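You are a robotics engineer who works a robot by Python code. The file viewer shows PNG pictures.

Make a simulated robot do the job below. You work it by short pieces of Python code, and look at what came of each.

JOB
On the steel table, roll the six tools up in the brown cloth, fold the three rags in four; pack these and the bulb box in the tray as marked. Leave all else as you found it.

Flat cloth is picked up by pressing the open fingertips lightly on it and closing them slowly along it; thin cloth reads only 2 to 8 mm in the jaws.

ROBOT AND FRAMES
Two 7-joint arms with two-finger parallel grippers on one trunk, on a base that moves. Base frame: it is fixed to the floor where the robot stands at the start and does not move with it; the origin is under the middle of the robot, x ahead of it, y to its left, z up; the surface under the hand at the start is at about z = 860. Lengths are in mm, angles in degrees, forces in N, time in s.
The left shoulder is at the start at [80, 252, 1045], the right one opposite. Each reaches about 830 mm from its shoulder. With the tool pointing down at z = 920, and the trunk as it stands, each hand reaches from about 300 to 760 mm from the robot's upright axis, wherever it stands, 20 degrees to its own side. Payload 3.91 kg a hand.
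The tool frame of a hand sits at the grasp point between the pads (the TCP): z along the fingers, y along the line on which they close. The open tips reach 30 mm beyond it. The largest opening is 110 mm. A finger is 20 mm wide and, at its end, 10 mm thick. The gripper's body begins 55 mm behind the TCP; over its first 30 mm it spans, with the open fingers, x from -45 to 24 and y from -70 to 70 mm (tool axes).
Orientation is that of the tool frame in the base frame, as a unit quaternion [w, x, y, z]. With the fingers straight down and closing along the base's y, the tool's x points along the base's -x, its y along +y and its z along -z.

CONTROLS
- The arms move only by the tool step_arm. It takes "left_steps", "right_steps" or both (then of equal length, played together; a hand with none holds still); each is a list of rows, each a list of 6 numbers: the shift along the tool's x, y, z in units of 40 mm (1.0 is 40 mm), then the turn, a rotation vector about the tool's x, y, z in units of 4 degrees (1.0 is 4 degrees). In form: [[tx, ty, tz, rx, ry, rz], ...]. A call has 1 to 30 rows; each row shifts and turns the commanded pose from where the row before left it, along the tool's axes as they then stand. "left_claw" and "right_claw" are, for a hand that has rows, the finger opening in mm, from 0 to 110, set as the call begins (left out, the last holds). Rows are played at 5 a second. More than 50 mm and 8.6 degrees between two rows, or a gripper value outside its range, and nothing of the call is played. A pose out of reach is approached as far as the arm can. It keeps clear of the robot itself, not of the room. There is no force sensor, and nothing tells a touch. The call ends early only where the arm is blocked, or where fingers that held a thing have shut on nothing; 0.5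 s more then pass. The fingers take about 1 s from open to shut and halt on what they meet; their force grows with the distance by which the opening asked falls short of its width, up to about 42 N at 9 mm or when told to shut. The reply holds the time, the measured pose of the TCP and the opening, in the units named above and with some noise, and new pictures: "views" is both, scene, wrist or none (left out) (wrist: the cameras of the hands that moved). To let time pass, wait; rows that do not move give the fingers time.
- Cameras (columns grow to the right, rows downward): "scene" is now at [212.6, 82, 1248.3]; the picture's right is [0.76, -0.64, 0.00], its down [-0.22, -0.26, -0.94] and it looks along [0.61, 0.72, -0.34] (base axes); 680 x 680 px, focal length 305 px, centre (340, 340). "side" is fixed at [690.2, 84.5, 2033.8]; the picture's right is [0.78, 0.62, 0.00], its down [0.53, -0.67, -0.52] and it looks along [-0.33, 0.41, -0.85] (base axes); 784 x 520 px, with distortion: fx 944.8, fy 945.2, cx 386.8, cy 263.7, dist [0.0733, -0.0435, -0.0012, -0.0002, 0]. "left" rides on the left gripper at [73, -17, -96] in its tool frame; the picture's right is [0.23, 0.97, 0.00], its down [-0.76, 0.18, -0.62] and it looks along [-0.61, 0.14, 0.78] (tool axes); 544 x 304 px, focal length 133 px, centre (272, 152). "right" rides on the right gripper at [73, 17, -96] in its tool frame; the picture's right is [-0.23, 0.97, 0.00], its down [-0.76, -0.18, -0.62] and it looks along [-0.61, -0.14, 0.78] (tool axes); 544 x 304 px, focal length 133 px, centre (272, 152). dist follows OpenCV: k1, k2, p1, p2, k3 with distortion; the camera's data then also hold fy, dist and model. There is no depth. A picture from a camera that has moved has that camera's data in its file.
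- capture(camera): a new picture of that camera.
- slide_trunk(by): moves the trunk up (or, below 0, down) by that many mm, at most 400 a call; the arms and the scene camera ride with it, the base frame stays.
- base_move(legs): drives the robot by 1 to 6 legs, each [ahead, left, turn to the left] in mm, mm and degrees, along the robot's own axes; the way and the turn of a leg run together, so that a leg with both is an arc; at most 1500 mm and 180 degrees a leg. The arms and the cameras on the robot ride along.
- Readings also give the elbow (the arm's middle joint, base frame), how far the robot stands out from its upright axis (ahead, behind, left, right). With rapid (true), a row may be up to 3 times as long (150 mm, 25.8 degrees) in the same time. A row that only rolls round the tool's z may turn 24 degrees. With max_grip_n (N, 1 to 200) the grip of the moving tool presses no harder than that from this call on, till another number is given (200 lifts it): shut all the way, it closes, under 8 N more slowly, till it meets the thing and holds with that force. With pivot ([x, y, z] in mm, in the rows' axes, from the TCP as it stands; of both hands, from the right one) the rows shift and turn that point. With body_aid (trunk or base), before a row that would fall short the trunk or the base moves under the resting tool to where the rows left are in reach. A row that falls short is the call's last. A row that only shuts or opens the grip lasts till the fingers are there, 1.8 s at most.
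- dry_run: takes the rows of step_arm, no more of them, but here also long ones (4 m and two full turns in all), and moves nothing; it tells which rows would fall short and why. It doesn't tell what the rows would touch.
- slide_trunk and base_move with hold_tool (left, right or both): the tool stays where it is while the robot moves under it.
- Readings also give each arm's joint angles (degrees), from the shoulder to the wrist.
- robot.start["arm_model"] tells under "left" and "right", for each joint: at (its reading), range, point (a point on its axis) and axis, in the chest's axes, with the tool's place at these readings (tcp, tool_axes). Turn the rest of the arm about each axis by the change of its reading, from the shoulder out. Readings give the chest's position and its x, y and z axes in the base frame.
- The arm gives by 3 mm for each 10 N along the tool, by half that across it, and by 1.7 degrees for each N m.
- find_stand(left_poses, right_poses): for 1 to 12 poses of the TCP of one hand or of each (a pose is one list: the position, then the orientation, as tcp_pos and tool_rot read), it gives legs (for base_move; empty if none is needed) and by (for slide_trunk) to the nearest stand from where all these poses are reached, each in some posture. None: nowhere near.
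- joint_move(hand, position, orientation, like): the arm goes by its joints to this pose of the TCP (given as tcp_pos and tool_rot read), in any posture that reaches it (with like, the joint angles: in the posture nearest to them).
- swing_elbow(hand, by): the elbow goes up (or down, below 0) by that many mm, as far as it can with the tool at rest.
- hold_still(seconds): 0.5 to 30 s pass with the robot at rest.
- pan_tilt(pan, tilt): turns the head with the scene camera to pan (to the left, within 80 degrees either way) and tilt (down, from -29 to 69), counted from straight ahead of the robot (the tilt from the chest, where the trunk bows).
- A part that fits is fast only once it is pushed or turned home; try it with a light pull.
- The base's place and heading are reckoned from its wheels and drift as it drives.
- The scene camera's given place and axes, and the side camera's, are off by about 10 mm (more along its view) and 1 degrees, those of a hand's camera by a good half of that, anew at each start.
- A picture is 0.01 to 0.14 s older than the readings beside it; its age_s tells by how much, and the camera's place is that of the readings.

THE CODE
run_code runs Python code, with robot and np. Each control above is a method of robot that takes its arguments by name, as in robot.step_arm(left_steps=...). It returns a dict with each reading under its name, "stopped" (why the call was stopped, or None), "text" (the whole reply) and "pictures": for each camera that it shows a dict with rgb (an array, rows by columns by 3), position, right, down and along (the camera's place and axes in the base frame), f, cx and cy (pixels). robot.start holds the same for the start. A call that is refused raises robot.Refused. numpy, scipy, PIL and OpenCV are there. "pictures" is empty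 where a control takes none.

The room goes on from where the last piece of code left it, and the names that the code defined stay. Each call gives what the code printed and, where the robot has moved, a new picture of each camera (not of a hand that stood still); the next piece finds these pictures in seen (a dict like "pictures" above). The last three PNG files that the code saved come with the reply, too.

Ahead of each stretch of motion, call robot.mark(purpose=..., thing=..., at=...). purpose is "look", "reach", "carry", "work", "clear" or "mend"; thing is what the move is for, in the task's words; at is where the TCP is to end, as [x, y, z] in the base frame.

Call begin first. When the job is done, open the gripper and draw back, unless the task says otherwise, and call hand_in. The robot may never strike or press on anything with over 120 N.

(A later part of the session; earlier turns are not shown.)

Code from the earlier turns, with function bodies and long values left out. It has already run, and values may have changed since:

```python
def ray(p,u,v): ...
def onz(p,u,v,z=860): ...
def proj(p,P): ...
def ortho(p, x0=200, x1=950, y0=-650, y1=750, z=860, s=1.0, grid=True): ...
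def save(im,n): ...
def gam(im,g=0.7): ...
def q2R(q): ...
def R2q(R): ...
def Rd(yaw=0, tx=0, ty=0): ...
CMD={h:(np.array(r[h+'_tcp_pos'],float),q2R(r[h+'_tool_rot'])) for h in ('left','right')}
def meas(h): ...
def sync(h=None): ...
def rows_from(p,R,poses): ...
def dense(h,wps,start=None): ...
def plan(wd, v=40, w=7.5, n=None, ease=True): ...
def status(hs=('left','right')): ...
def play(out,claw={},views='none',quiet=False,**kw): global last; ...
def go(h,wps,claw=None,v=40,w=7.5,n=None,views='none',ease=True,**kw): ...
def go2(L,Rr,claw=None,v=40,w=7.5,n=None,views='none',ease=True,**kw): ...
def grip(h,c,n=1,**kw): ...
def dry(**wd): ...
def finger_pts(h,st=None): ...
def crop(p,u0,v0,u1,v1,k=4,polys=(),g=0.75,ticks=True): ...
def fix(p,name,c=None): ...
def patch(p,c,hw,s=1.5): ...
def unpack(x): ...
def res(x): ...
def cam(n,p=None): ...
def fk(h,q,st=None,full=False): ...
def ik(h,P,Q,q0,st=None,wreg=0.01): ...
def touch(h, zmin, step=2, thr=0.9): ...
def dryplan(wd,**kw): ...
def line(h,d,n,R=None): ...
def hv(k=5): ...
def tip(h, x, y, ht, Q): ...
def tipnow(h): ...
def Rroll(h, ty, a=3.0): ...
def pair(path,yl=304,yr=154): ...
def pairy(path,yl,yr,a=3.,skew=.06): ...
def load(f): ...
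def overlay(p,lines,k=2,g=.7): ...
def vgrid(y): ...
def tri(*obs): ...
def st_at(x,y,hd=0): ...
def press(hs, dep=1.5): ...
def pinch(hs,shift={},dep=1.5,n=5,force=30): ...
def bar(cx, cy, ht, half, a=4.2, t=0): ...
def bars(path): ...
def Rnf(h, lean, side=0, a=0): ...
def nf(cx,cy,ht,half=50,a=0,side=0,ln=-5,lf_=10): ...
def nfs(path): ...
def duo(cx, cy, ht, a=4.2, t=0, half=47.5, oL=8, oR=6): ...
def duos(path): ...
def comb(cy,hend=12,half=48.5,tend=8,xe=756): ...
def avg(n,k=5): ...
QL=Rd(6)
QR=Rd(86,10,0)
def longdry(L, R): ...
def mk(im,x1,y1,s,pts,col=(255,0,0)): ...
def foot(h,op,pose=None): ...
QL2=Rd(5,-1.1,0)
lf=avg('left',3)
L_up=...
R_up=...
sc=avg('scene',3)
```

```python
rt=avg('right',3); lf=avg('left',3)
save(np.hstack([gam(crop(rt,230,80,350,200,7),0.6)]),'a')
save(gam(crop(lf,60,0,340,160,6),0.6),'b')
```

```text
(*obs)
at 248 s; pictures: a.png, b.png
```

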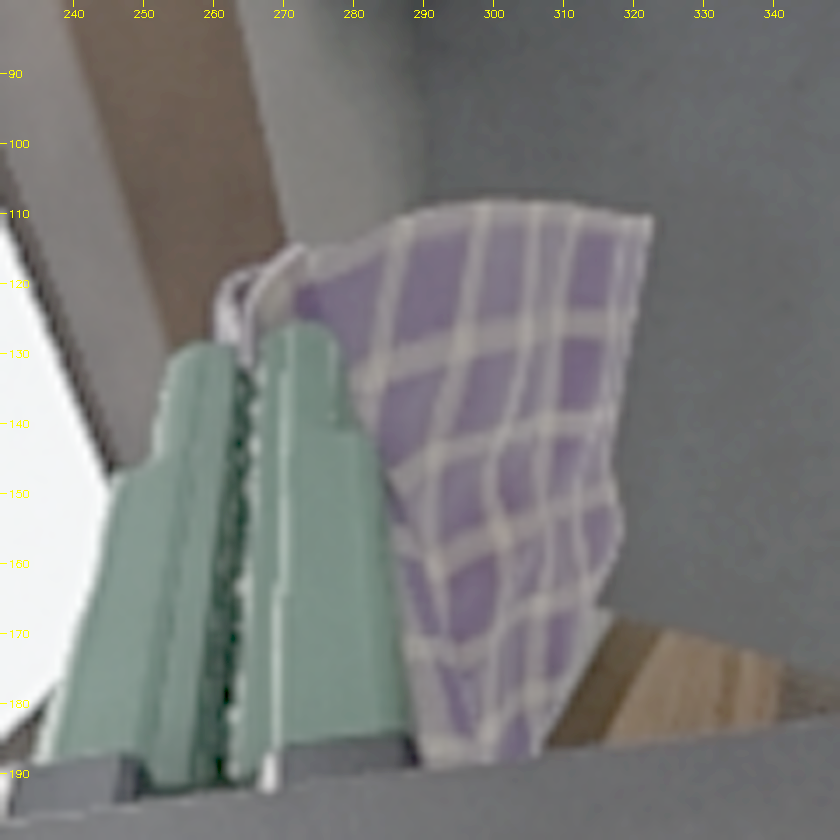

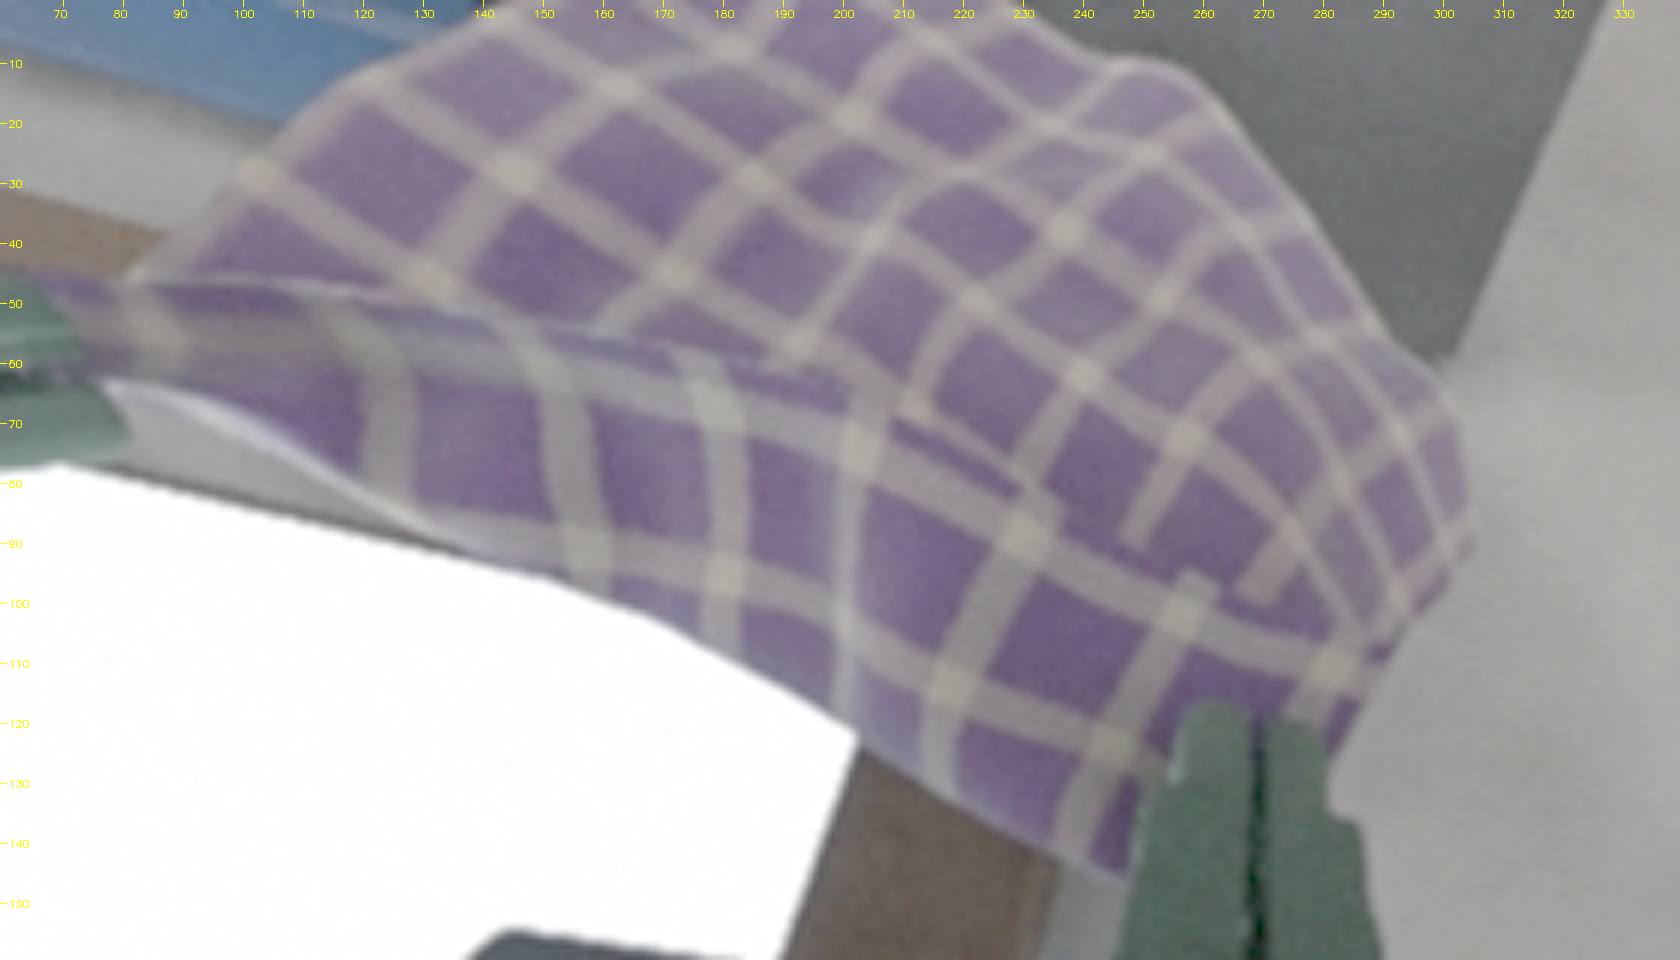

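```python
print(tri((sc,366,225),(rt,323,110.5)))
print(tri((sc,250,96),(lf,287.5,110)))
print(tri((sc,257,90),(lf,282,111)))
print(tri((sc,278,96),(lf,257,101)))
print(tri((sc,283,69),(lf,244,124)))
for uv in [(251,140),(262,156),(306,198)]:
    print(uv,[np.round(onz(sc,uv[0],uv[1],z),0) for z in (880,920,960)])
print(tipnow('left'),tipnow('right'))
```

```text
(array([751.22, 507.28, 882.74]), [array([-0.6, -0.5]), array([ 0.3, -0.6])])
(array([ 717.37,  671.91, 1082.28]), [array([ 0.4, -0.6]), array([ 0.7, -0.6])])
(array([ 721.88,  665.04, 1085.47]), [array([-1. ,  1.6]), array([-1.7,  1.4])])
(array([ 725.45,  637.45, 1080.12]), [array([-0.8,  1.8]), array([-1.4,  1.7])])
(array([ 737.49,  630.01, 1104.69]), [array([-0.4,  2.5]), array([-1. ,  2.1])])
(251, 140) [array([973., 835., 880.]), array([903., 794., 920.]), array([832., 753., 960.])]
(262, 156) [array([918., 784., 880.]), array([852., 749., 920.]), array([787., 713., 960.])]
(306, 198) [array([801., 641., 880.]), array([747., 620., 920.]), array([694., 599., 960.])]
[727.98 654.26 245.77] [740.84 451.57 226.75]
at 248 s; pictures: none, as the robot has not moved
```

```python
robot.mark(purpose='work',thing='purple rag',at=[480,638,897])
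go2([tip('left',712,653,215,Rd(4,0,-24)),tip('left',692,651,184,Rd(4,0,-12))],[tip('right',738,450,222,Rd(94,0,-33)),tip('right',728,448,212,Rd(94,0,-30))],v=20)
sc=avg('scene',3); rt=avg('right',3); lf=avg('left',3)
save(gam(crop(sc,180,20,480,320,3),0.7),'a')
save(np.hstack([gam(crop(rt,220,70,360,200,6),0.6)]),'b')
```

```text
left tcp [ 685.6  651.4 1071. ] d [-0.2  0.4  0.2] drot [ 0.2  0.1 -0.1] grip 1.6 j [130.8, 39.6, -85.5, 86.2, 90.1, -95.2, 50.5]
right tcp [ 712.8  447.4 1101.8] d [-0.2 -0.6 -0.2] drot [ 0.2 -0.2  0. ] grip 2.3 j [142.2, 1.6, -100.3, 68.8, 88.0, -77.9, -26.0]
at 250 s; pictures: scene, right, left, side, a.png, b.png
```

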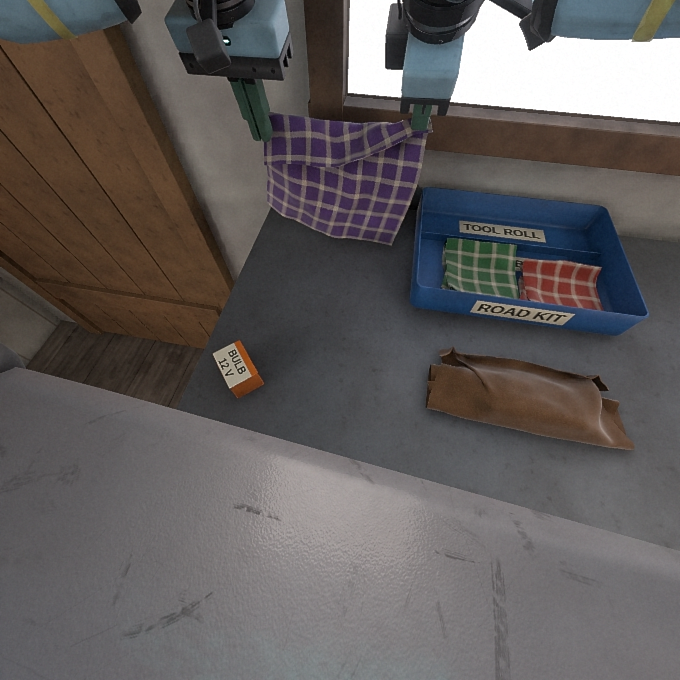

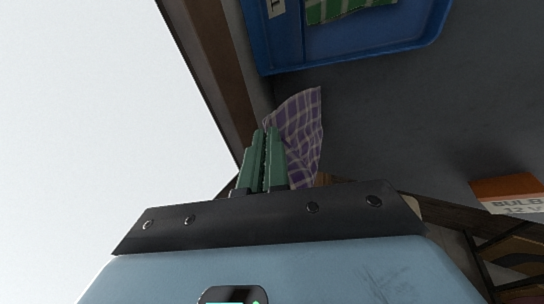

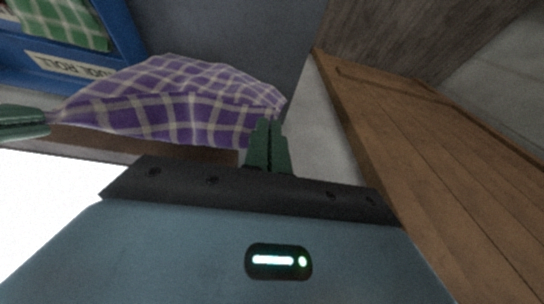

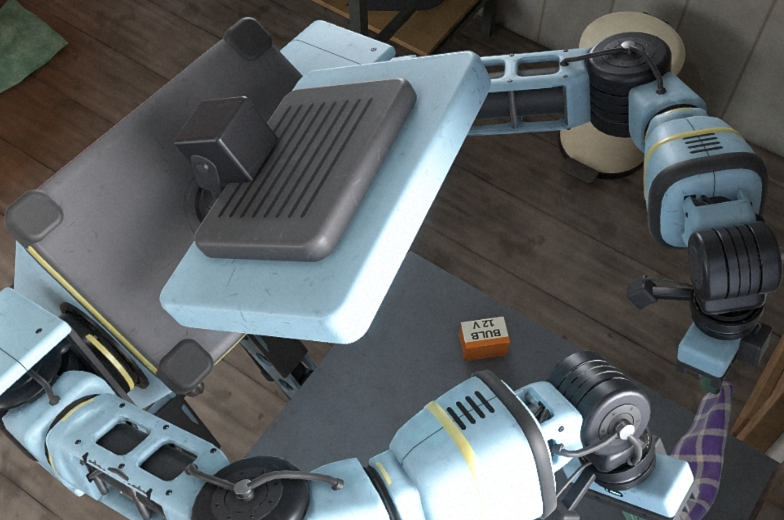

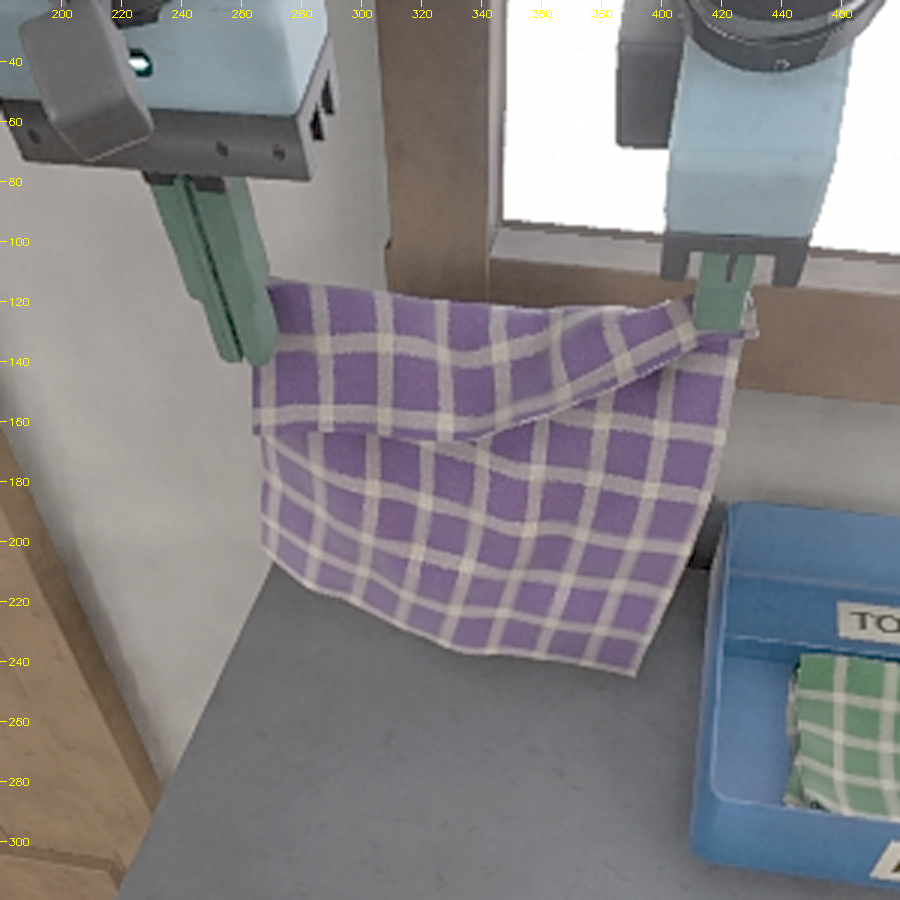

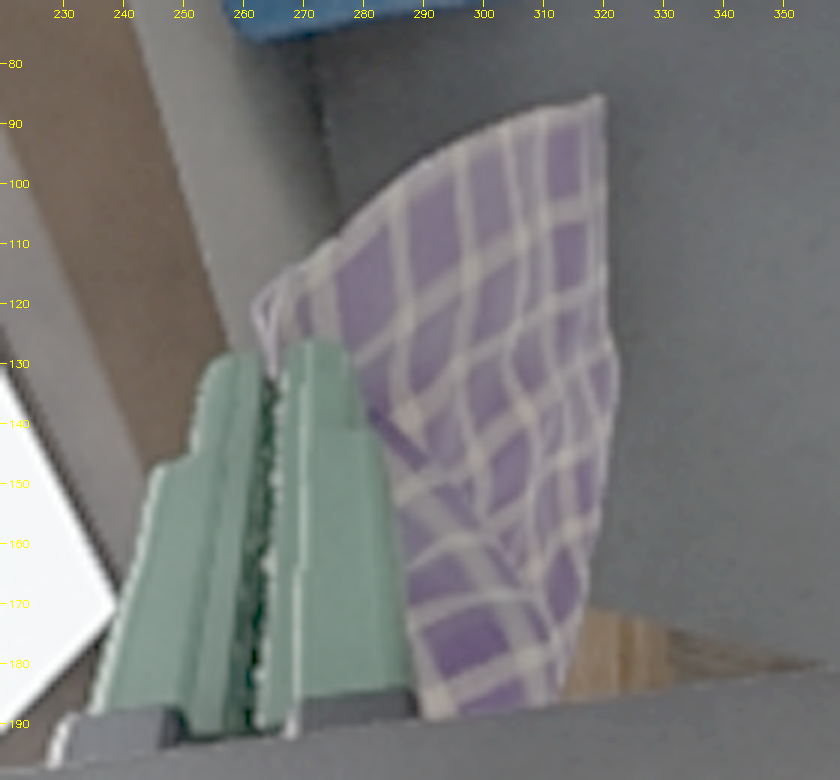

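```python
print('BR',tri((sc,391,244),(rt,320,85)))
save(gam(crop(lf,150,40,310,170,8),0.6),'b')
sd=avg('side',3)
save(np.hstack([gam(crop(sc,200,330,280,410,10),0.8),gam(crop(sd,445,300,525,380,10),0.8)]),'a')
save(gam(crop(sd,660,340,784,520,5),0.7),'c')
```

```text
BR (array([732.54, 452.33, 865.12]), [array([-0., -0.]), array([ 0., -0.])])
at 250 s; pictures: b.png, a.png, c.png
```

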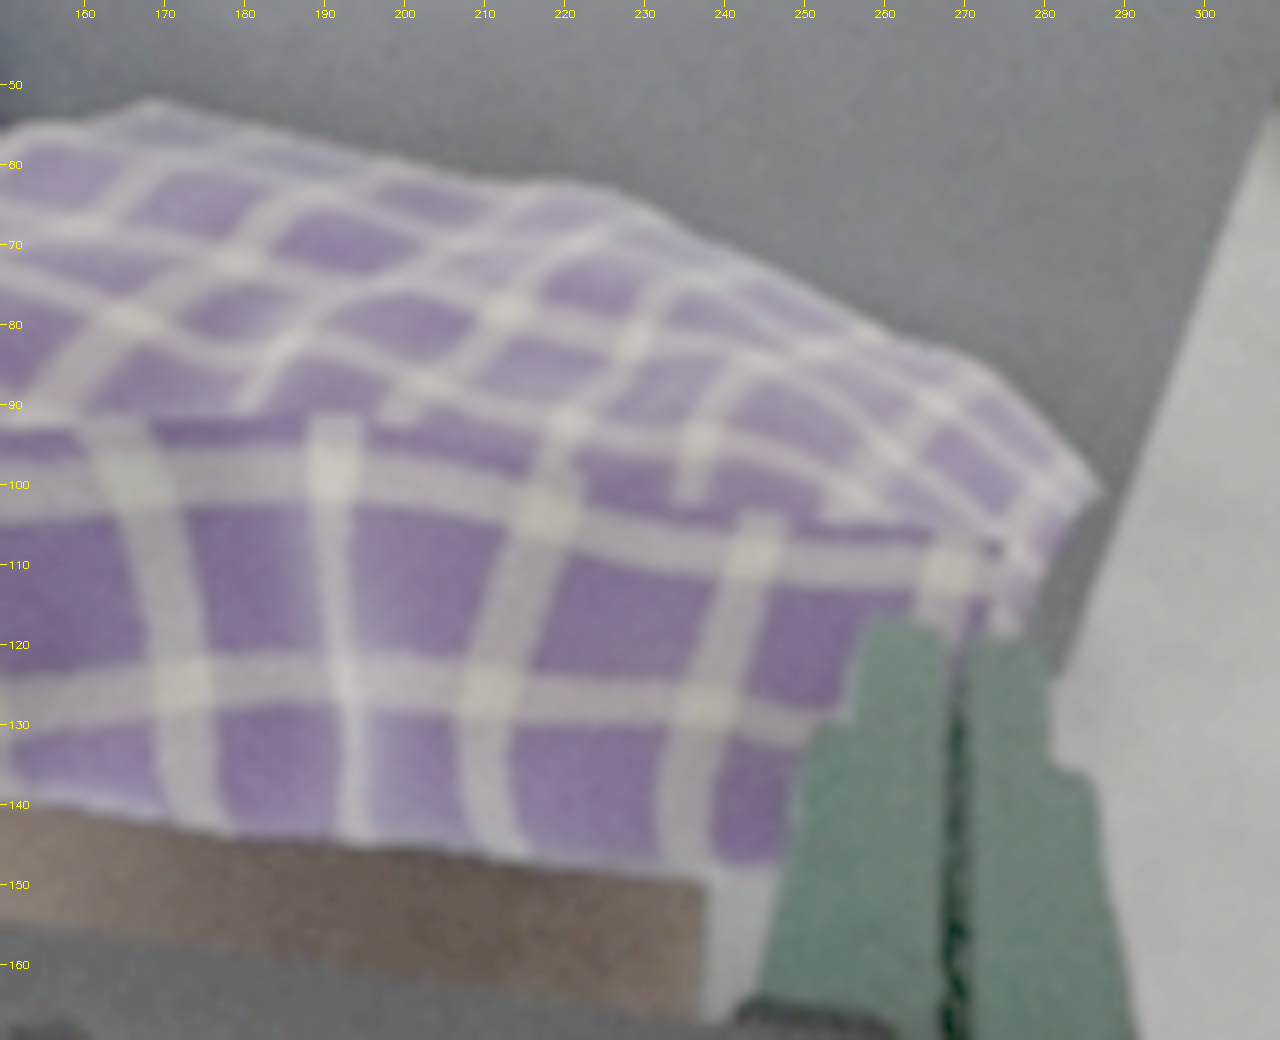

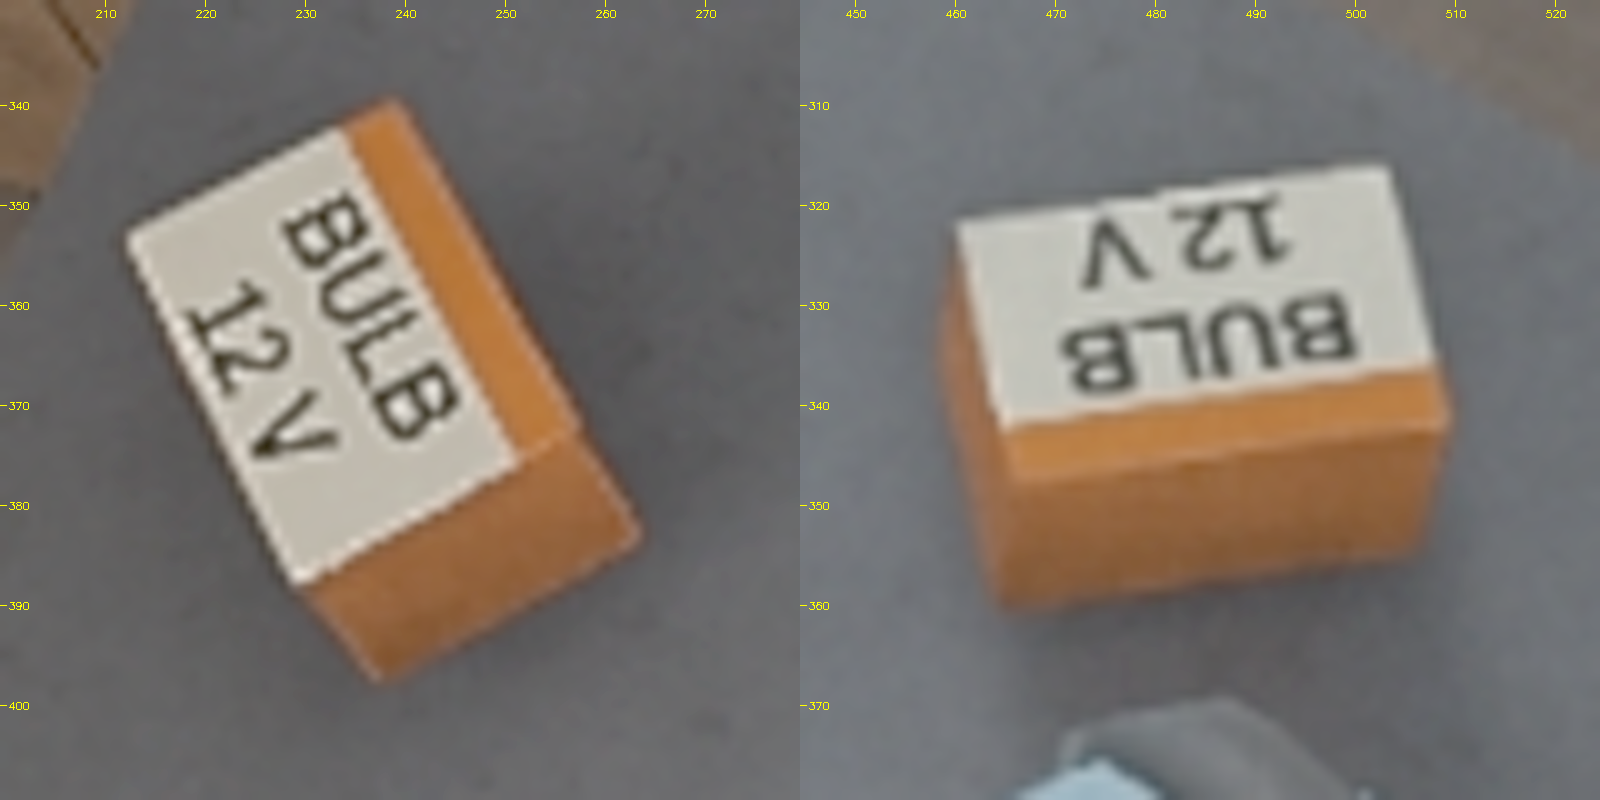

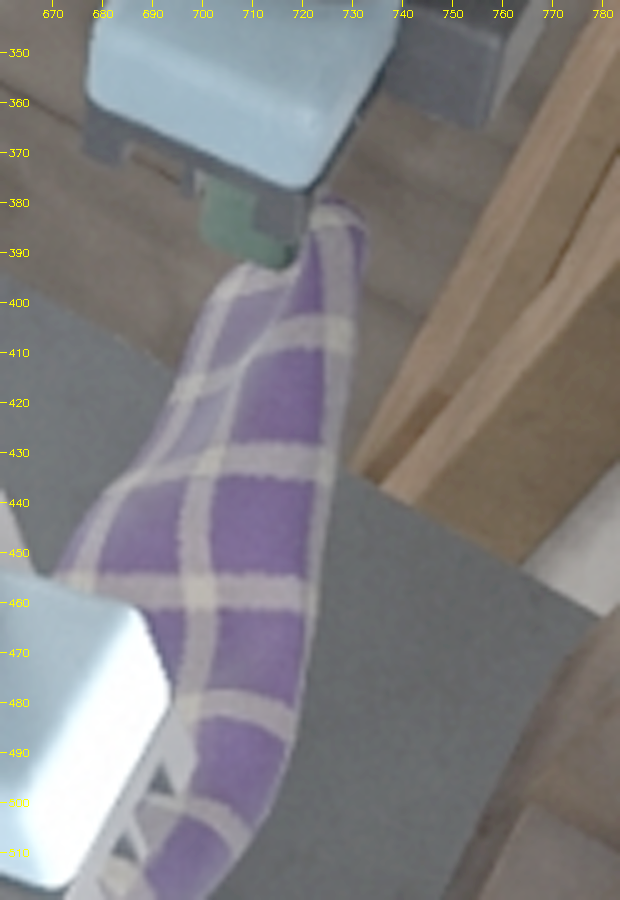

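```python
BX=[tri((sc,a,b),(sd,c,d)) for a,b,c,d in [(211.8,353,503,316),(239,339,509.3,342),(257.5,372,466.3,347.5),(229,388.3,460.2,321.5),(263.7,383,464.5,360.5)]]
for b in BX: print(b)
print(tri((sc,267,201),(lf,287,100)))
print(tri((sc,264,164),(lf,274.5,106)))
print(tri((sc,272,114),(sd,725,380)))
print(tipnow('left'))
```

```text
(array([420.75, 651.75, 900.95]), [array([-0.6, -0.2]), array([-0.3,  0.6])])
(array([450.29, 624.  , 902.33]), [array([-0.4, -0.2]), array([-0.2,  0.4])])
(array([410.08, 580.2 , 903.04]), [array([-1.1, -0.5]), array([-0.8,  0.9])])
(array([379.95, 607.8 , 900.88]), [array([-1.3, -0.5]), array([-0.7,  1. ])])
(array([410.14, 580.09, 864.13]), [array([-0.8, -0.4]), array([-0.6,  0.7])])
(array([721.82, 686.49, 919.21]), [array([-0.3,  0.1]), array([-0.3,  0.1])])
(array([ 685.1 ,  656.18, 1011.37]), [array([-0.3,  0.1]), array([-0.4,  0.2])])
(array([ 699.89,  642.77, 1075.13]), [array([-4.9, -3.1]), array([-2.4,  5.6])])
[691.81 651.49 184.15]
at 250 s; pictures: none, as the robot has not moved
```

```python
L_dn=[tip('left',678,654,140,Rd(4,0,-8)),tip('left',630,657,92,Rd(4,0,0)),tip('left',580,659,52,Rd(4,0,10)),tip('left',570,659,38,Rd(4,0,15)),tip('left',580,660,19,Rd(4,0,16)),tip('left',591,661,8,Rd(4,0,12))]
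R_dn=[tip('right',692,445,176,Rd(94,0,-24)),tip('right',640,441,122,Rd(94,0,-14)),tip('right',585,438,68,Rd(94,0,-4)),tip('right',572,437,48,Rd(94,0,0)),tip('right',580,438,25,Rd(94,0,2)),tip('right',589,438,10,Rd(94,0,2))]
if dryplan({'left':L_dn,'right':R_dn},v=24):
    go2(L_dn,R_dn,v=24)
sc=avg('scene',3); rt=avg('right',3); lf=avg('left',3)
save(gam(crop(sc,200,130,440,370,4),0.7),'a')
save(np.hstack([gam(crop(lf,100,20,340,190,4),0.6),gam(crop(rt,140,20,380,190,4),0.6)]),'b')
```

```text
dry: every row is in reach
left tcp [597.  661.3 895.1] d [-0.2  0.3  0.3] drot [0.  0.3 0. ] grip 1.6 j [114.6, 44.3, -91.2, 93.6, 96.4, -94.4, 53.4]
right tcp [589.9 437.6 904.4] d [-0.1 -0.4  0.4] drot [-0.1 -0.2  0.1] grip 2.3 j [125.0, 5.9, -103.4, 82.6, 100.3, -78.9, -19.4]
at 254 s; pictures: scene, right, left, side, a.png, b.png
```

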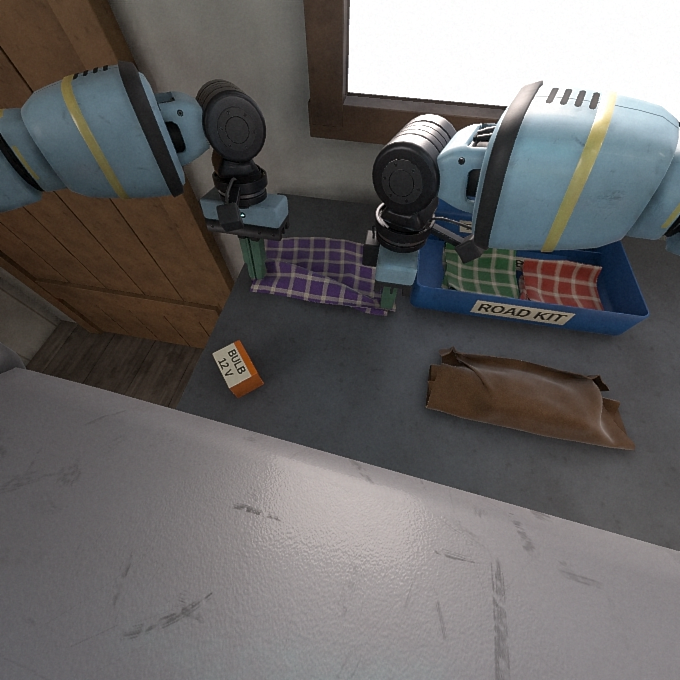

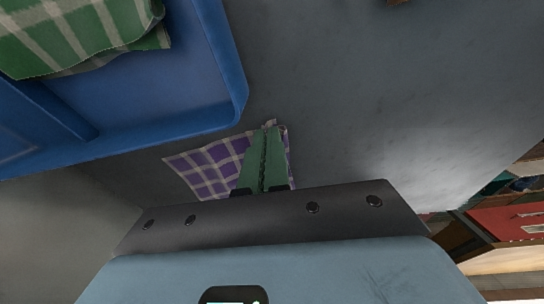

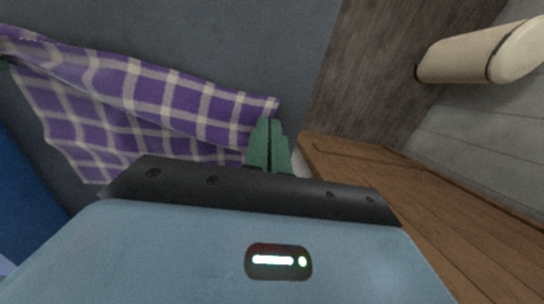

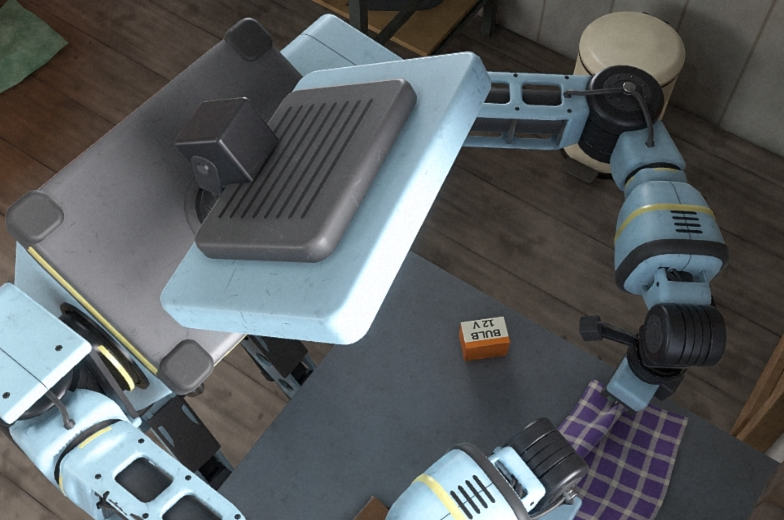

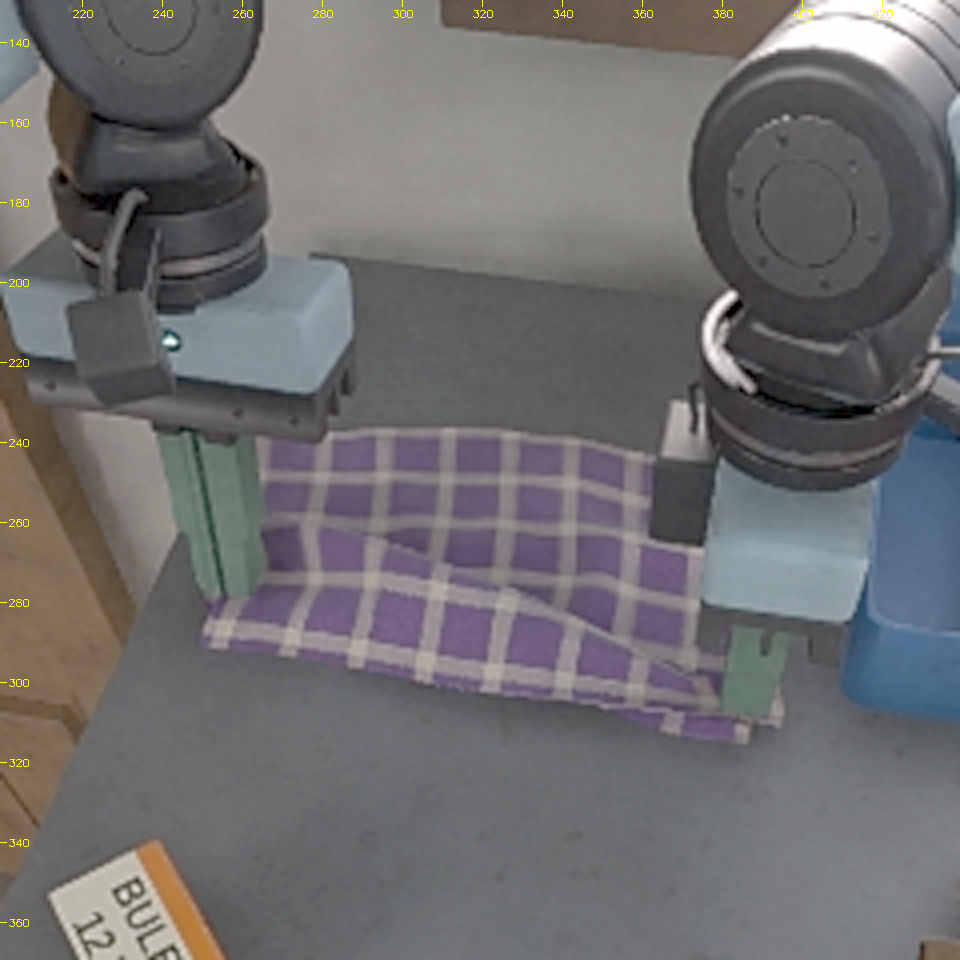

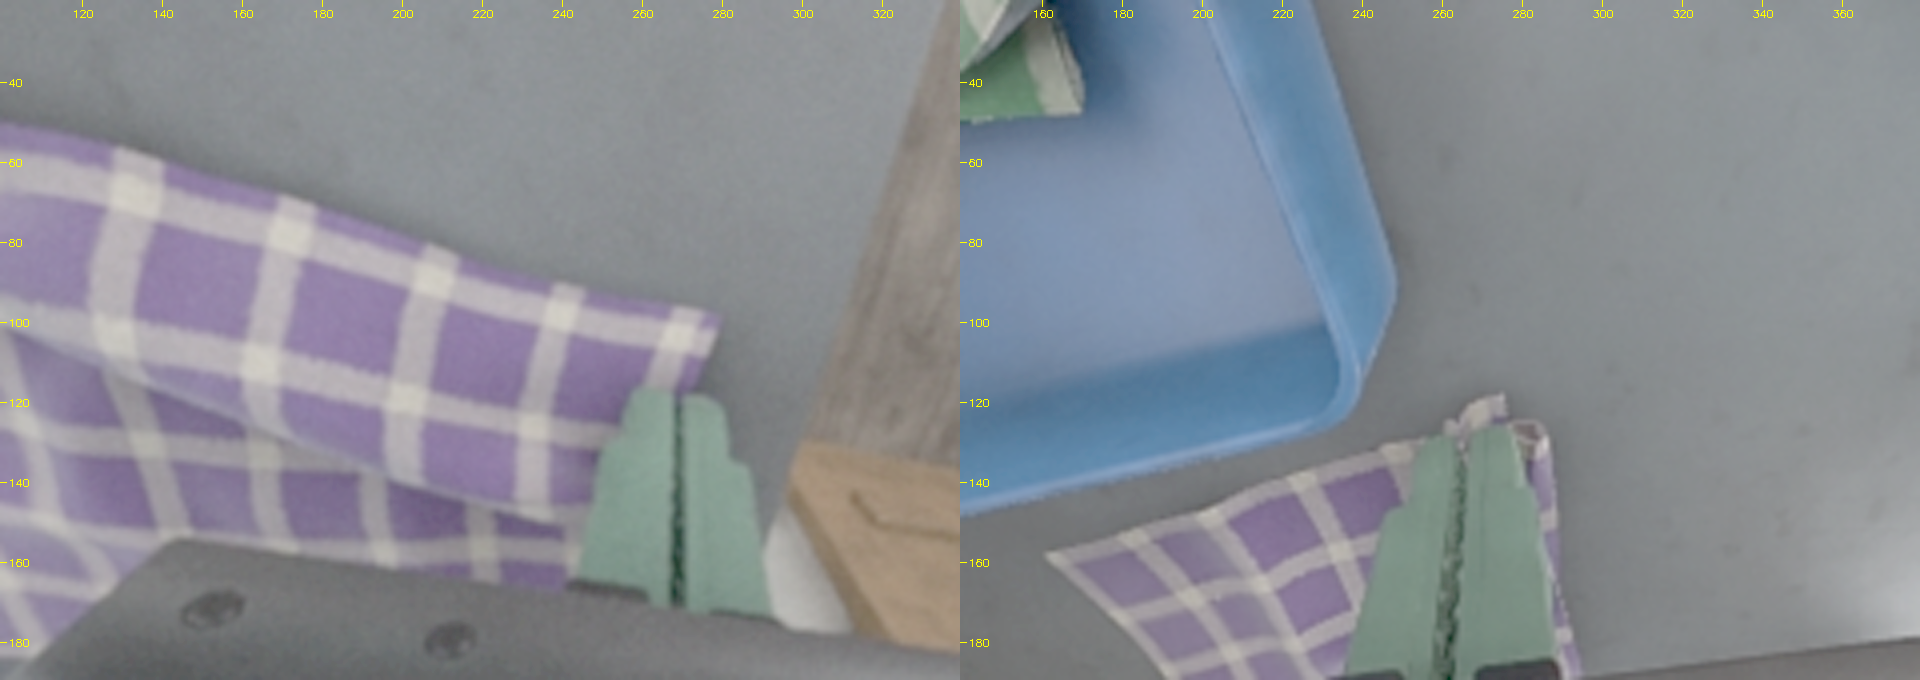

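```python
robot.mark(purpose='work',thing='purple rag',at=[486,643,885])
go('left',[tip('left',589,655,7,Rd(4,0,7)),tip('left',586,649,4,Rd(4,0,2)),tip('left',585,648,-2.5,Rd(4,0,0))],claw=12,n=4,max_grip_n=30)
lag=meas('left')[0][2]-CMD['left'][0][2]
print('lag',lag)
if lag<0.9: touch('left',zmin=880,step=1.5,thr=1.0)
sc=avg('scene',3); sd=avg('side',3)
save(np.hstack([gam(ortho(sc,440,760,390,710,z=862,s=2.8),0.7),gam(ortho(sd,440,760,390,710,z=862,s=2.8),0.7)]),'a')
```

```text
left tcp [584.6 648.  887.9] d [-0.4 -0.   2.9] drot [ 0.2 -0.1 -0.1] grip 11.6 j [114.2, 48.5, -92.4, 106.7, 85.8, -85.7, 62.3]
lag 2.8999999999999773
at 256 s; pictures: scene, left, side, a.png
```

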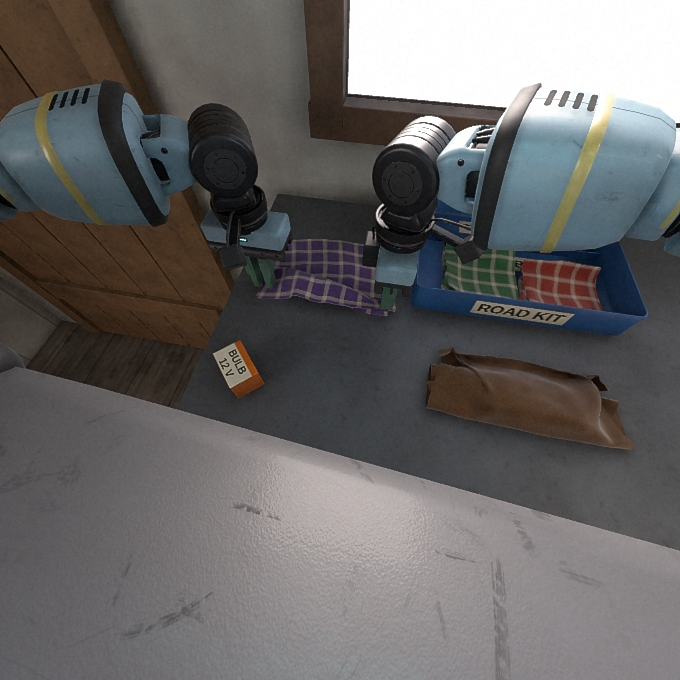

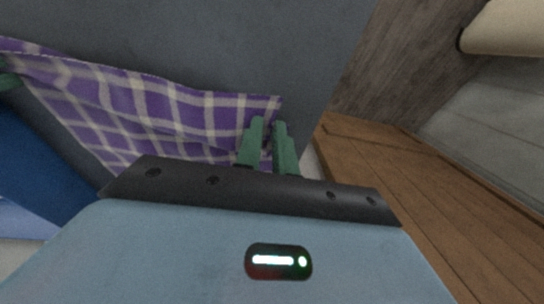

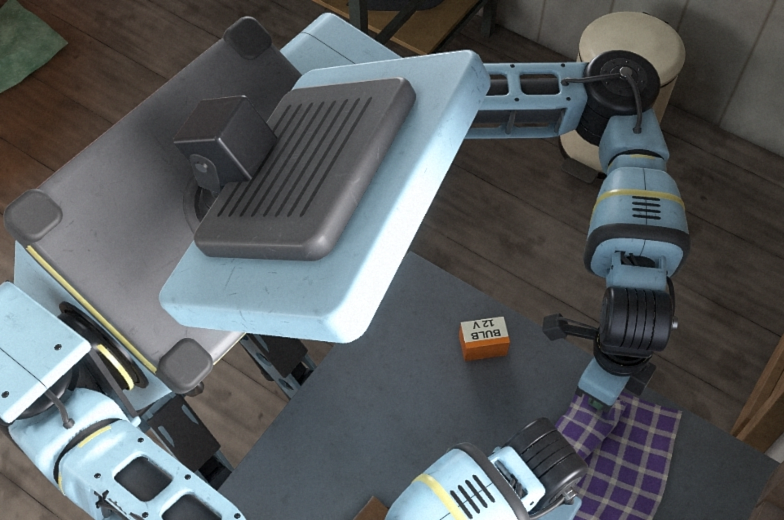

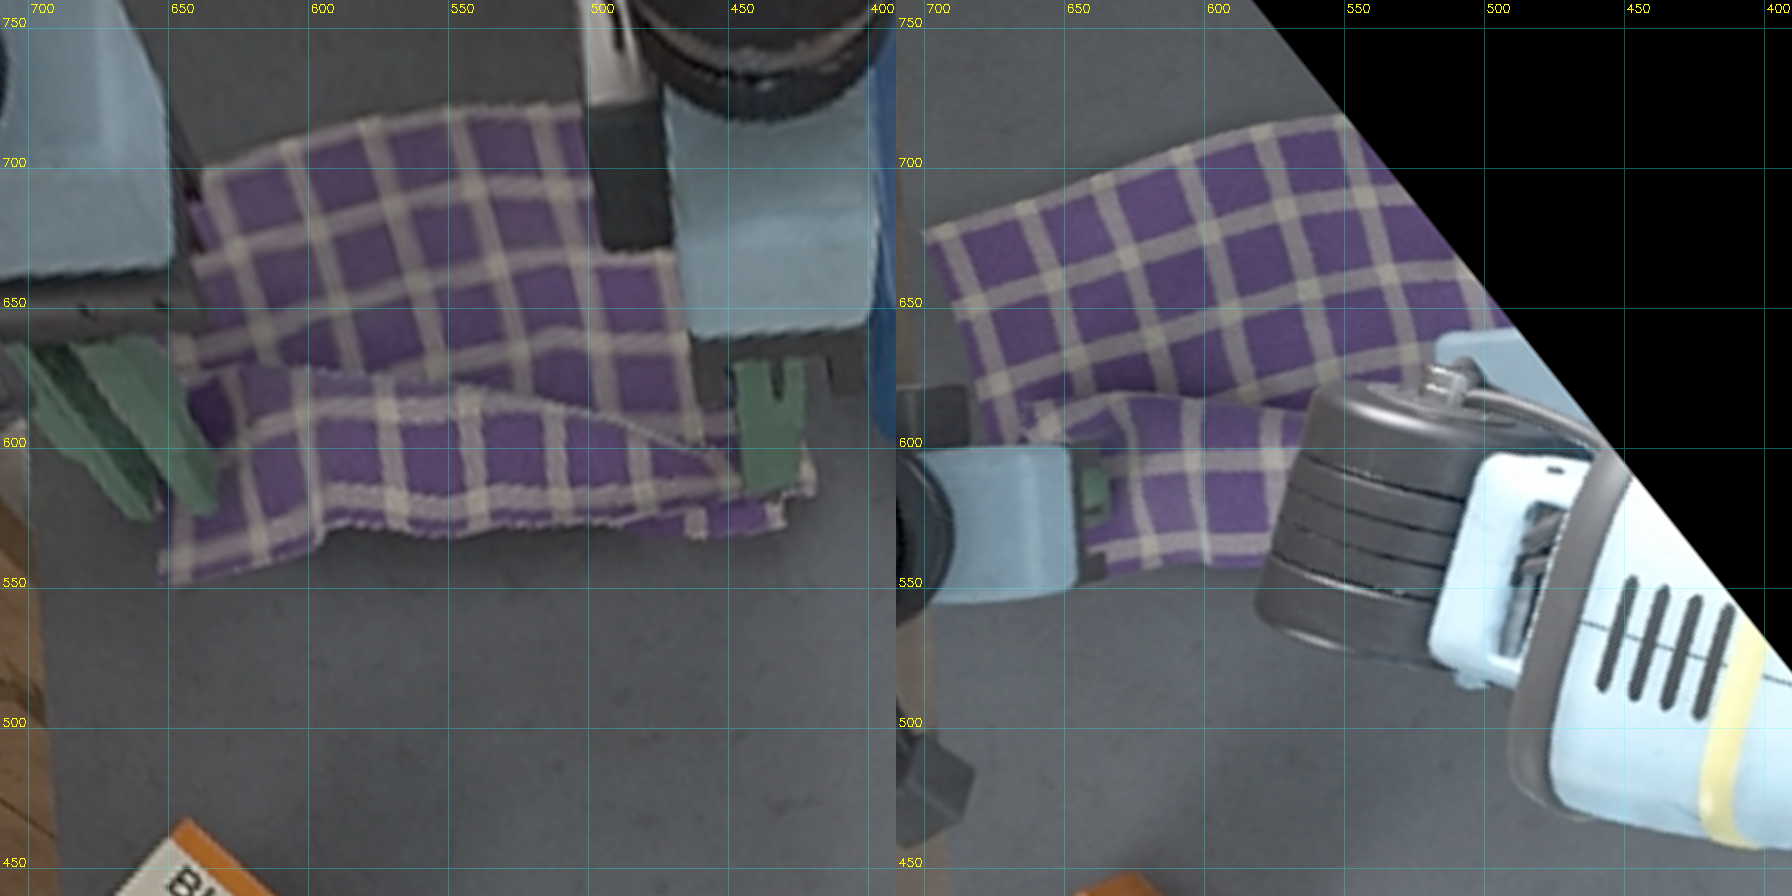

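```python
Ld=[tip('left',560,650,-1.2,Rd(4,0,0)),tip('left',482,654,-1.0,Rd(4,0,0))]
Rdg=[tip('right',566,434,12,Rd(94,0,0)),tip('right',498,428,7,Rd(94,0,0))]
if dryplan({'left':Ld,'right':Rdg},v=18): go2(Ld,Rdg,v=18)
sc=avg('scene',3); sd=avg('side',3)
save(np.hstack([gam(ortho(sc,420,740,390,710,z=862,s=2.8),0.7),gam(ortho(sd,420,740,390,710,z=862,s=2.8),0.7)]),'a')
```

```text
dry: every row is in reach
left tcp [482.  653.4 889. ] d [ 0.  -0.6  2.5] drot [-0.2 -0.2 -0.1] grip 11.7 j [113.7, 59.1, -93.3, 129.5, 83.5, -85.7, 74.7]
right tcp [497.8 427.5 901.6] d [-0.2 -0.5  0.6] drot [ 0.  -0.2  0.2] grip 2.3 j [127.5, 10.2, -104.5, 105.6, 95.5, -75.3, -0.7]
at 258 s; pictures: scene, right, left, side, a.png
```

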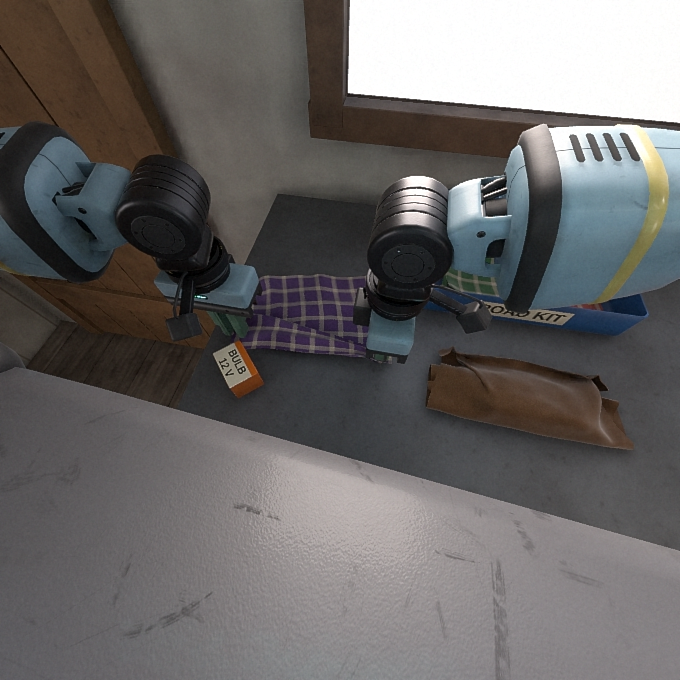

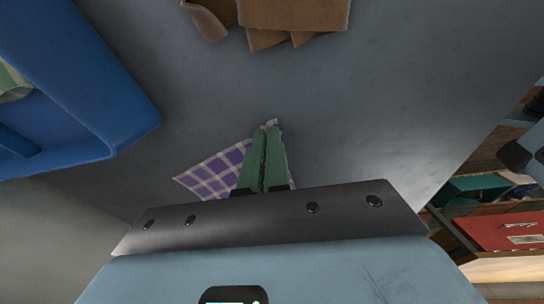

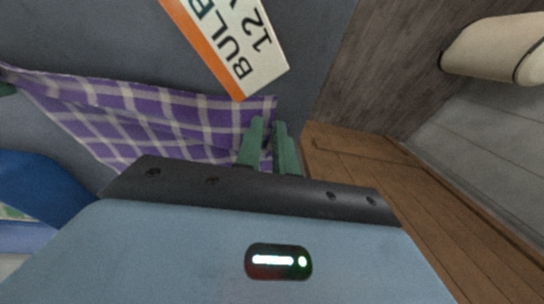

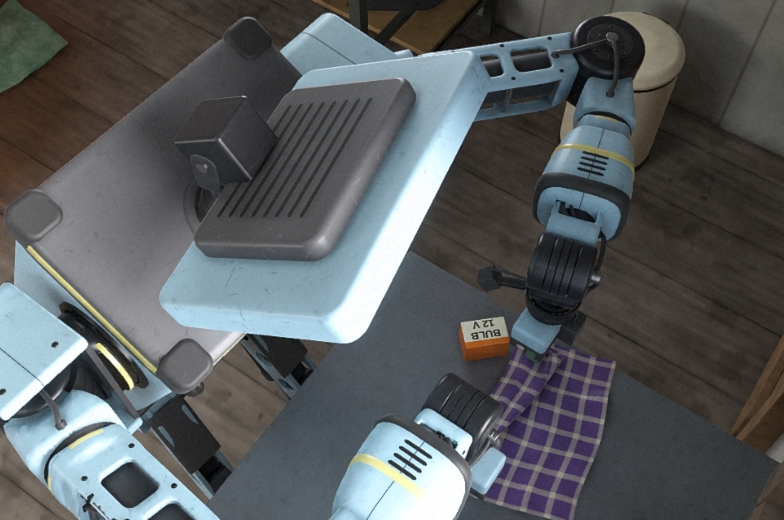

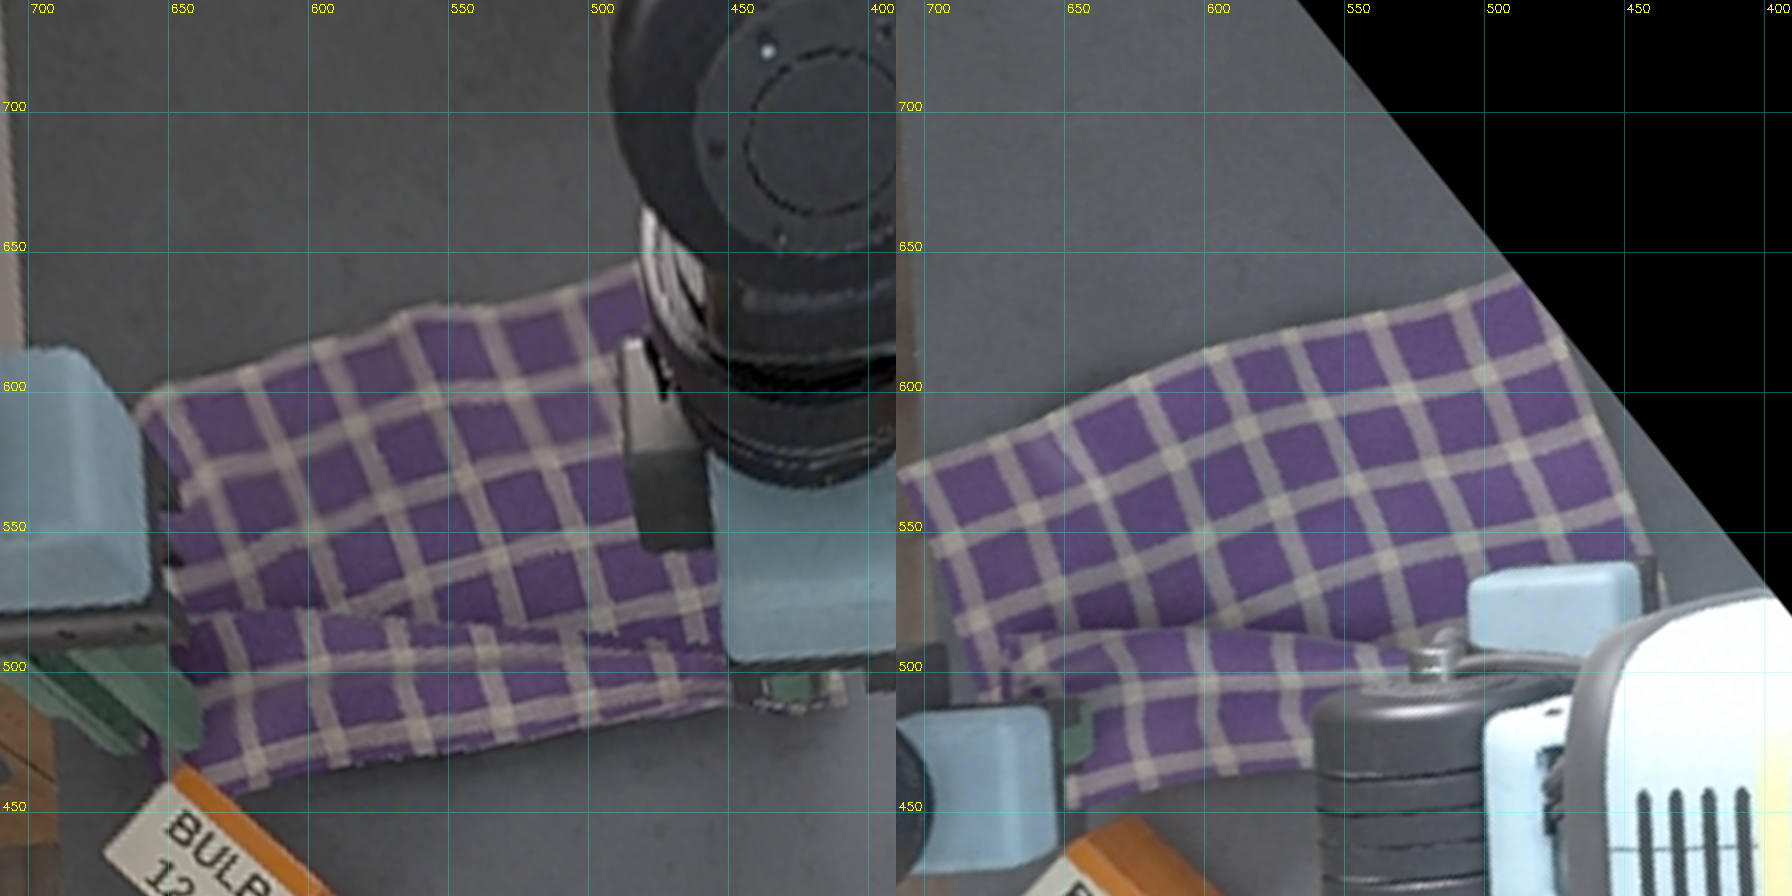

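```python
robot.mark(purpose='mend',thing='purple rag',at=[560,676,888])
QL=Rd(-68); QR=Rd(112)
Lw=[tip('left',482,654,12,Rd(4)),tip('left',490,656,40,Rd(-6)),tip('left',530,668,50,Rd(-45)),tip('left',558,675,36,Rd(-66)),tip('left',560,676,28,QL)]
Rw=[tip('right',498,428,9,Rd(94)),tip('right',503,432,40,Rd(95)),tip('right',570,465,55,Rd(104)),tip('right',614,488,38,Rd(111)),tip('right',618,490,28,QR)]
if dryplan({'left':Lw,'right':Rw},v=30):
    grip('right',26,n=1,quiet=True)
    go2(Lw,Rw,claw=26,v=30)
lf=avg('left',3); rt=avg('right',3); sc=avg('scene',3)
F=foot('left',26)+foot('right',26)
save(np.hstack([mk(gam(ortho(lf,490,620,620,740,z=862,s=6),0.6),620,740,6,F),mk(gam(ortho(rt,550,680,430,550,z=862,s=6),0.6),680,550,6,F)]),'b')
save(np.hstack([gam(crop(lf,190,40,370,190,5),0.7),gam(crop(rt,190,40,370,190,5),0.7)]),'a')
```

```text
dry: every row is in reach
left tcp [559.9 676.  916.5] d [-0.1 -0.   1. ] drot [ 0.2 -0.1  0.2] grip 25.6 j [116.3, 55.3, -90.1, 113.1, 88.1, -89.0, -10.0]
right tcp [618.  489.6 922.6] d [ 0.  -0.4  0.6] drot [-0.1 -0.2 -0.1] grip 26.3 j [123.8, -4.3, -100.1, 66.7, 99.2, -82.7, -41.9]
at 261 s; pictures: scene, right, left, side, b.png, a.png
```

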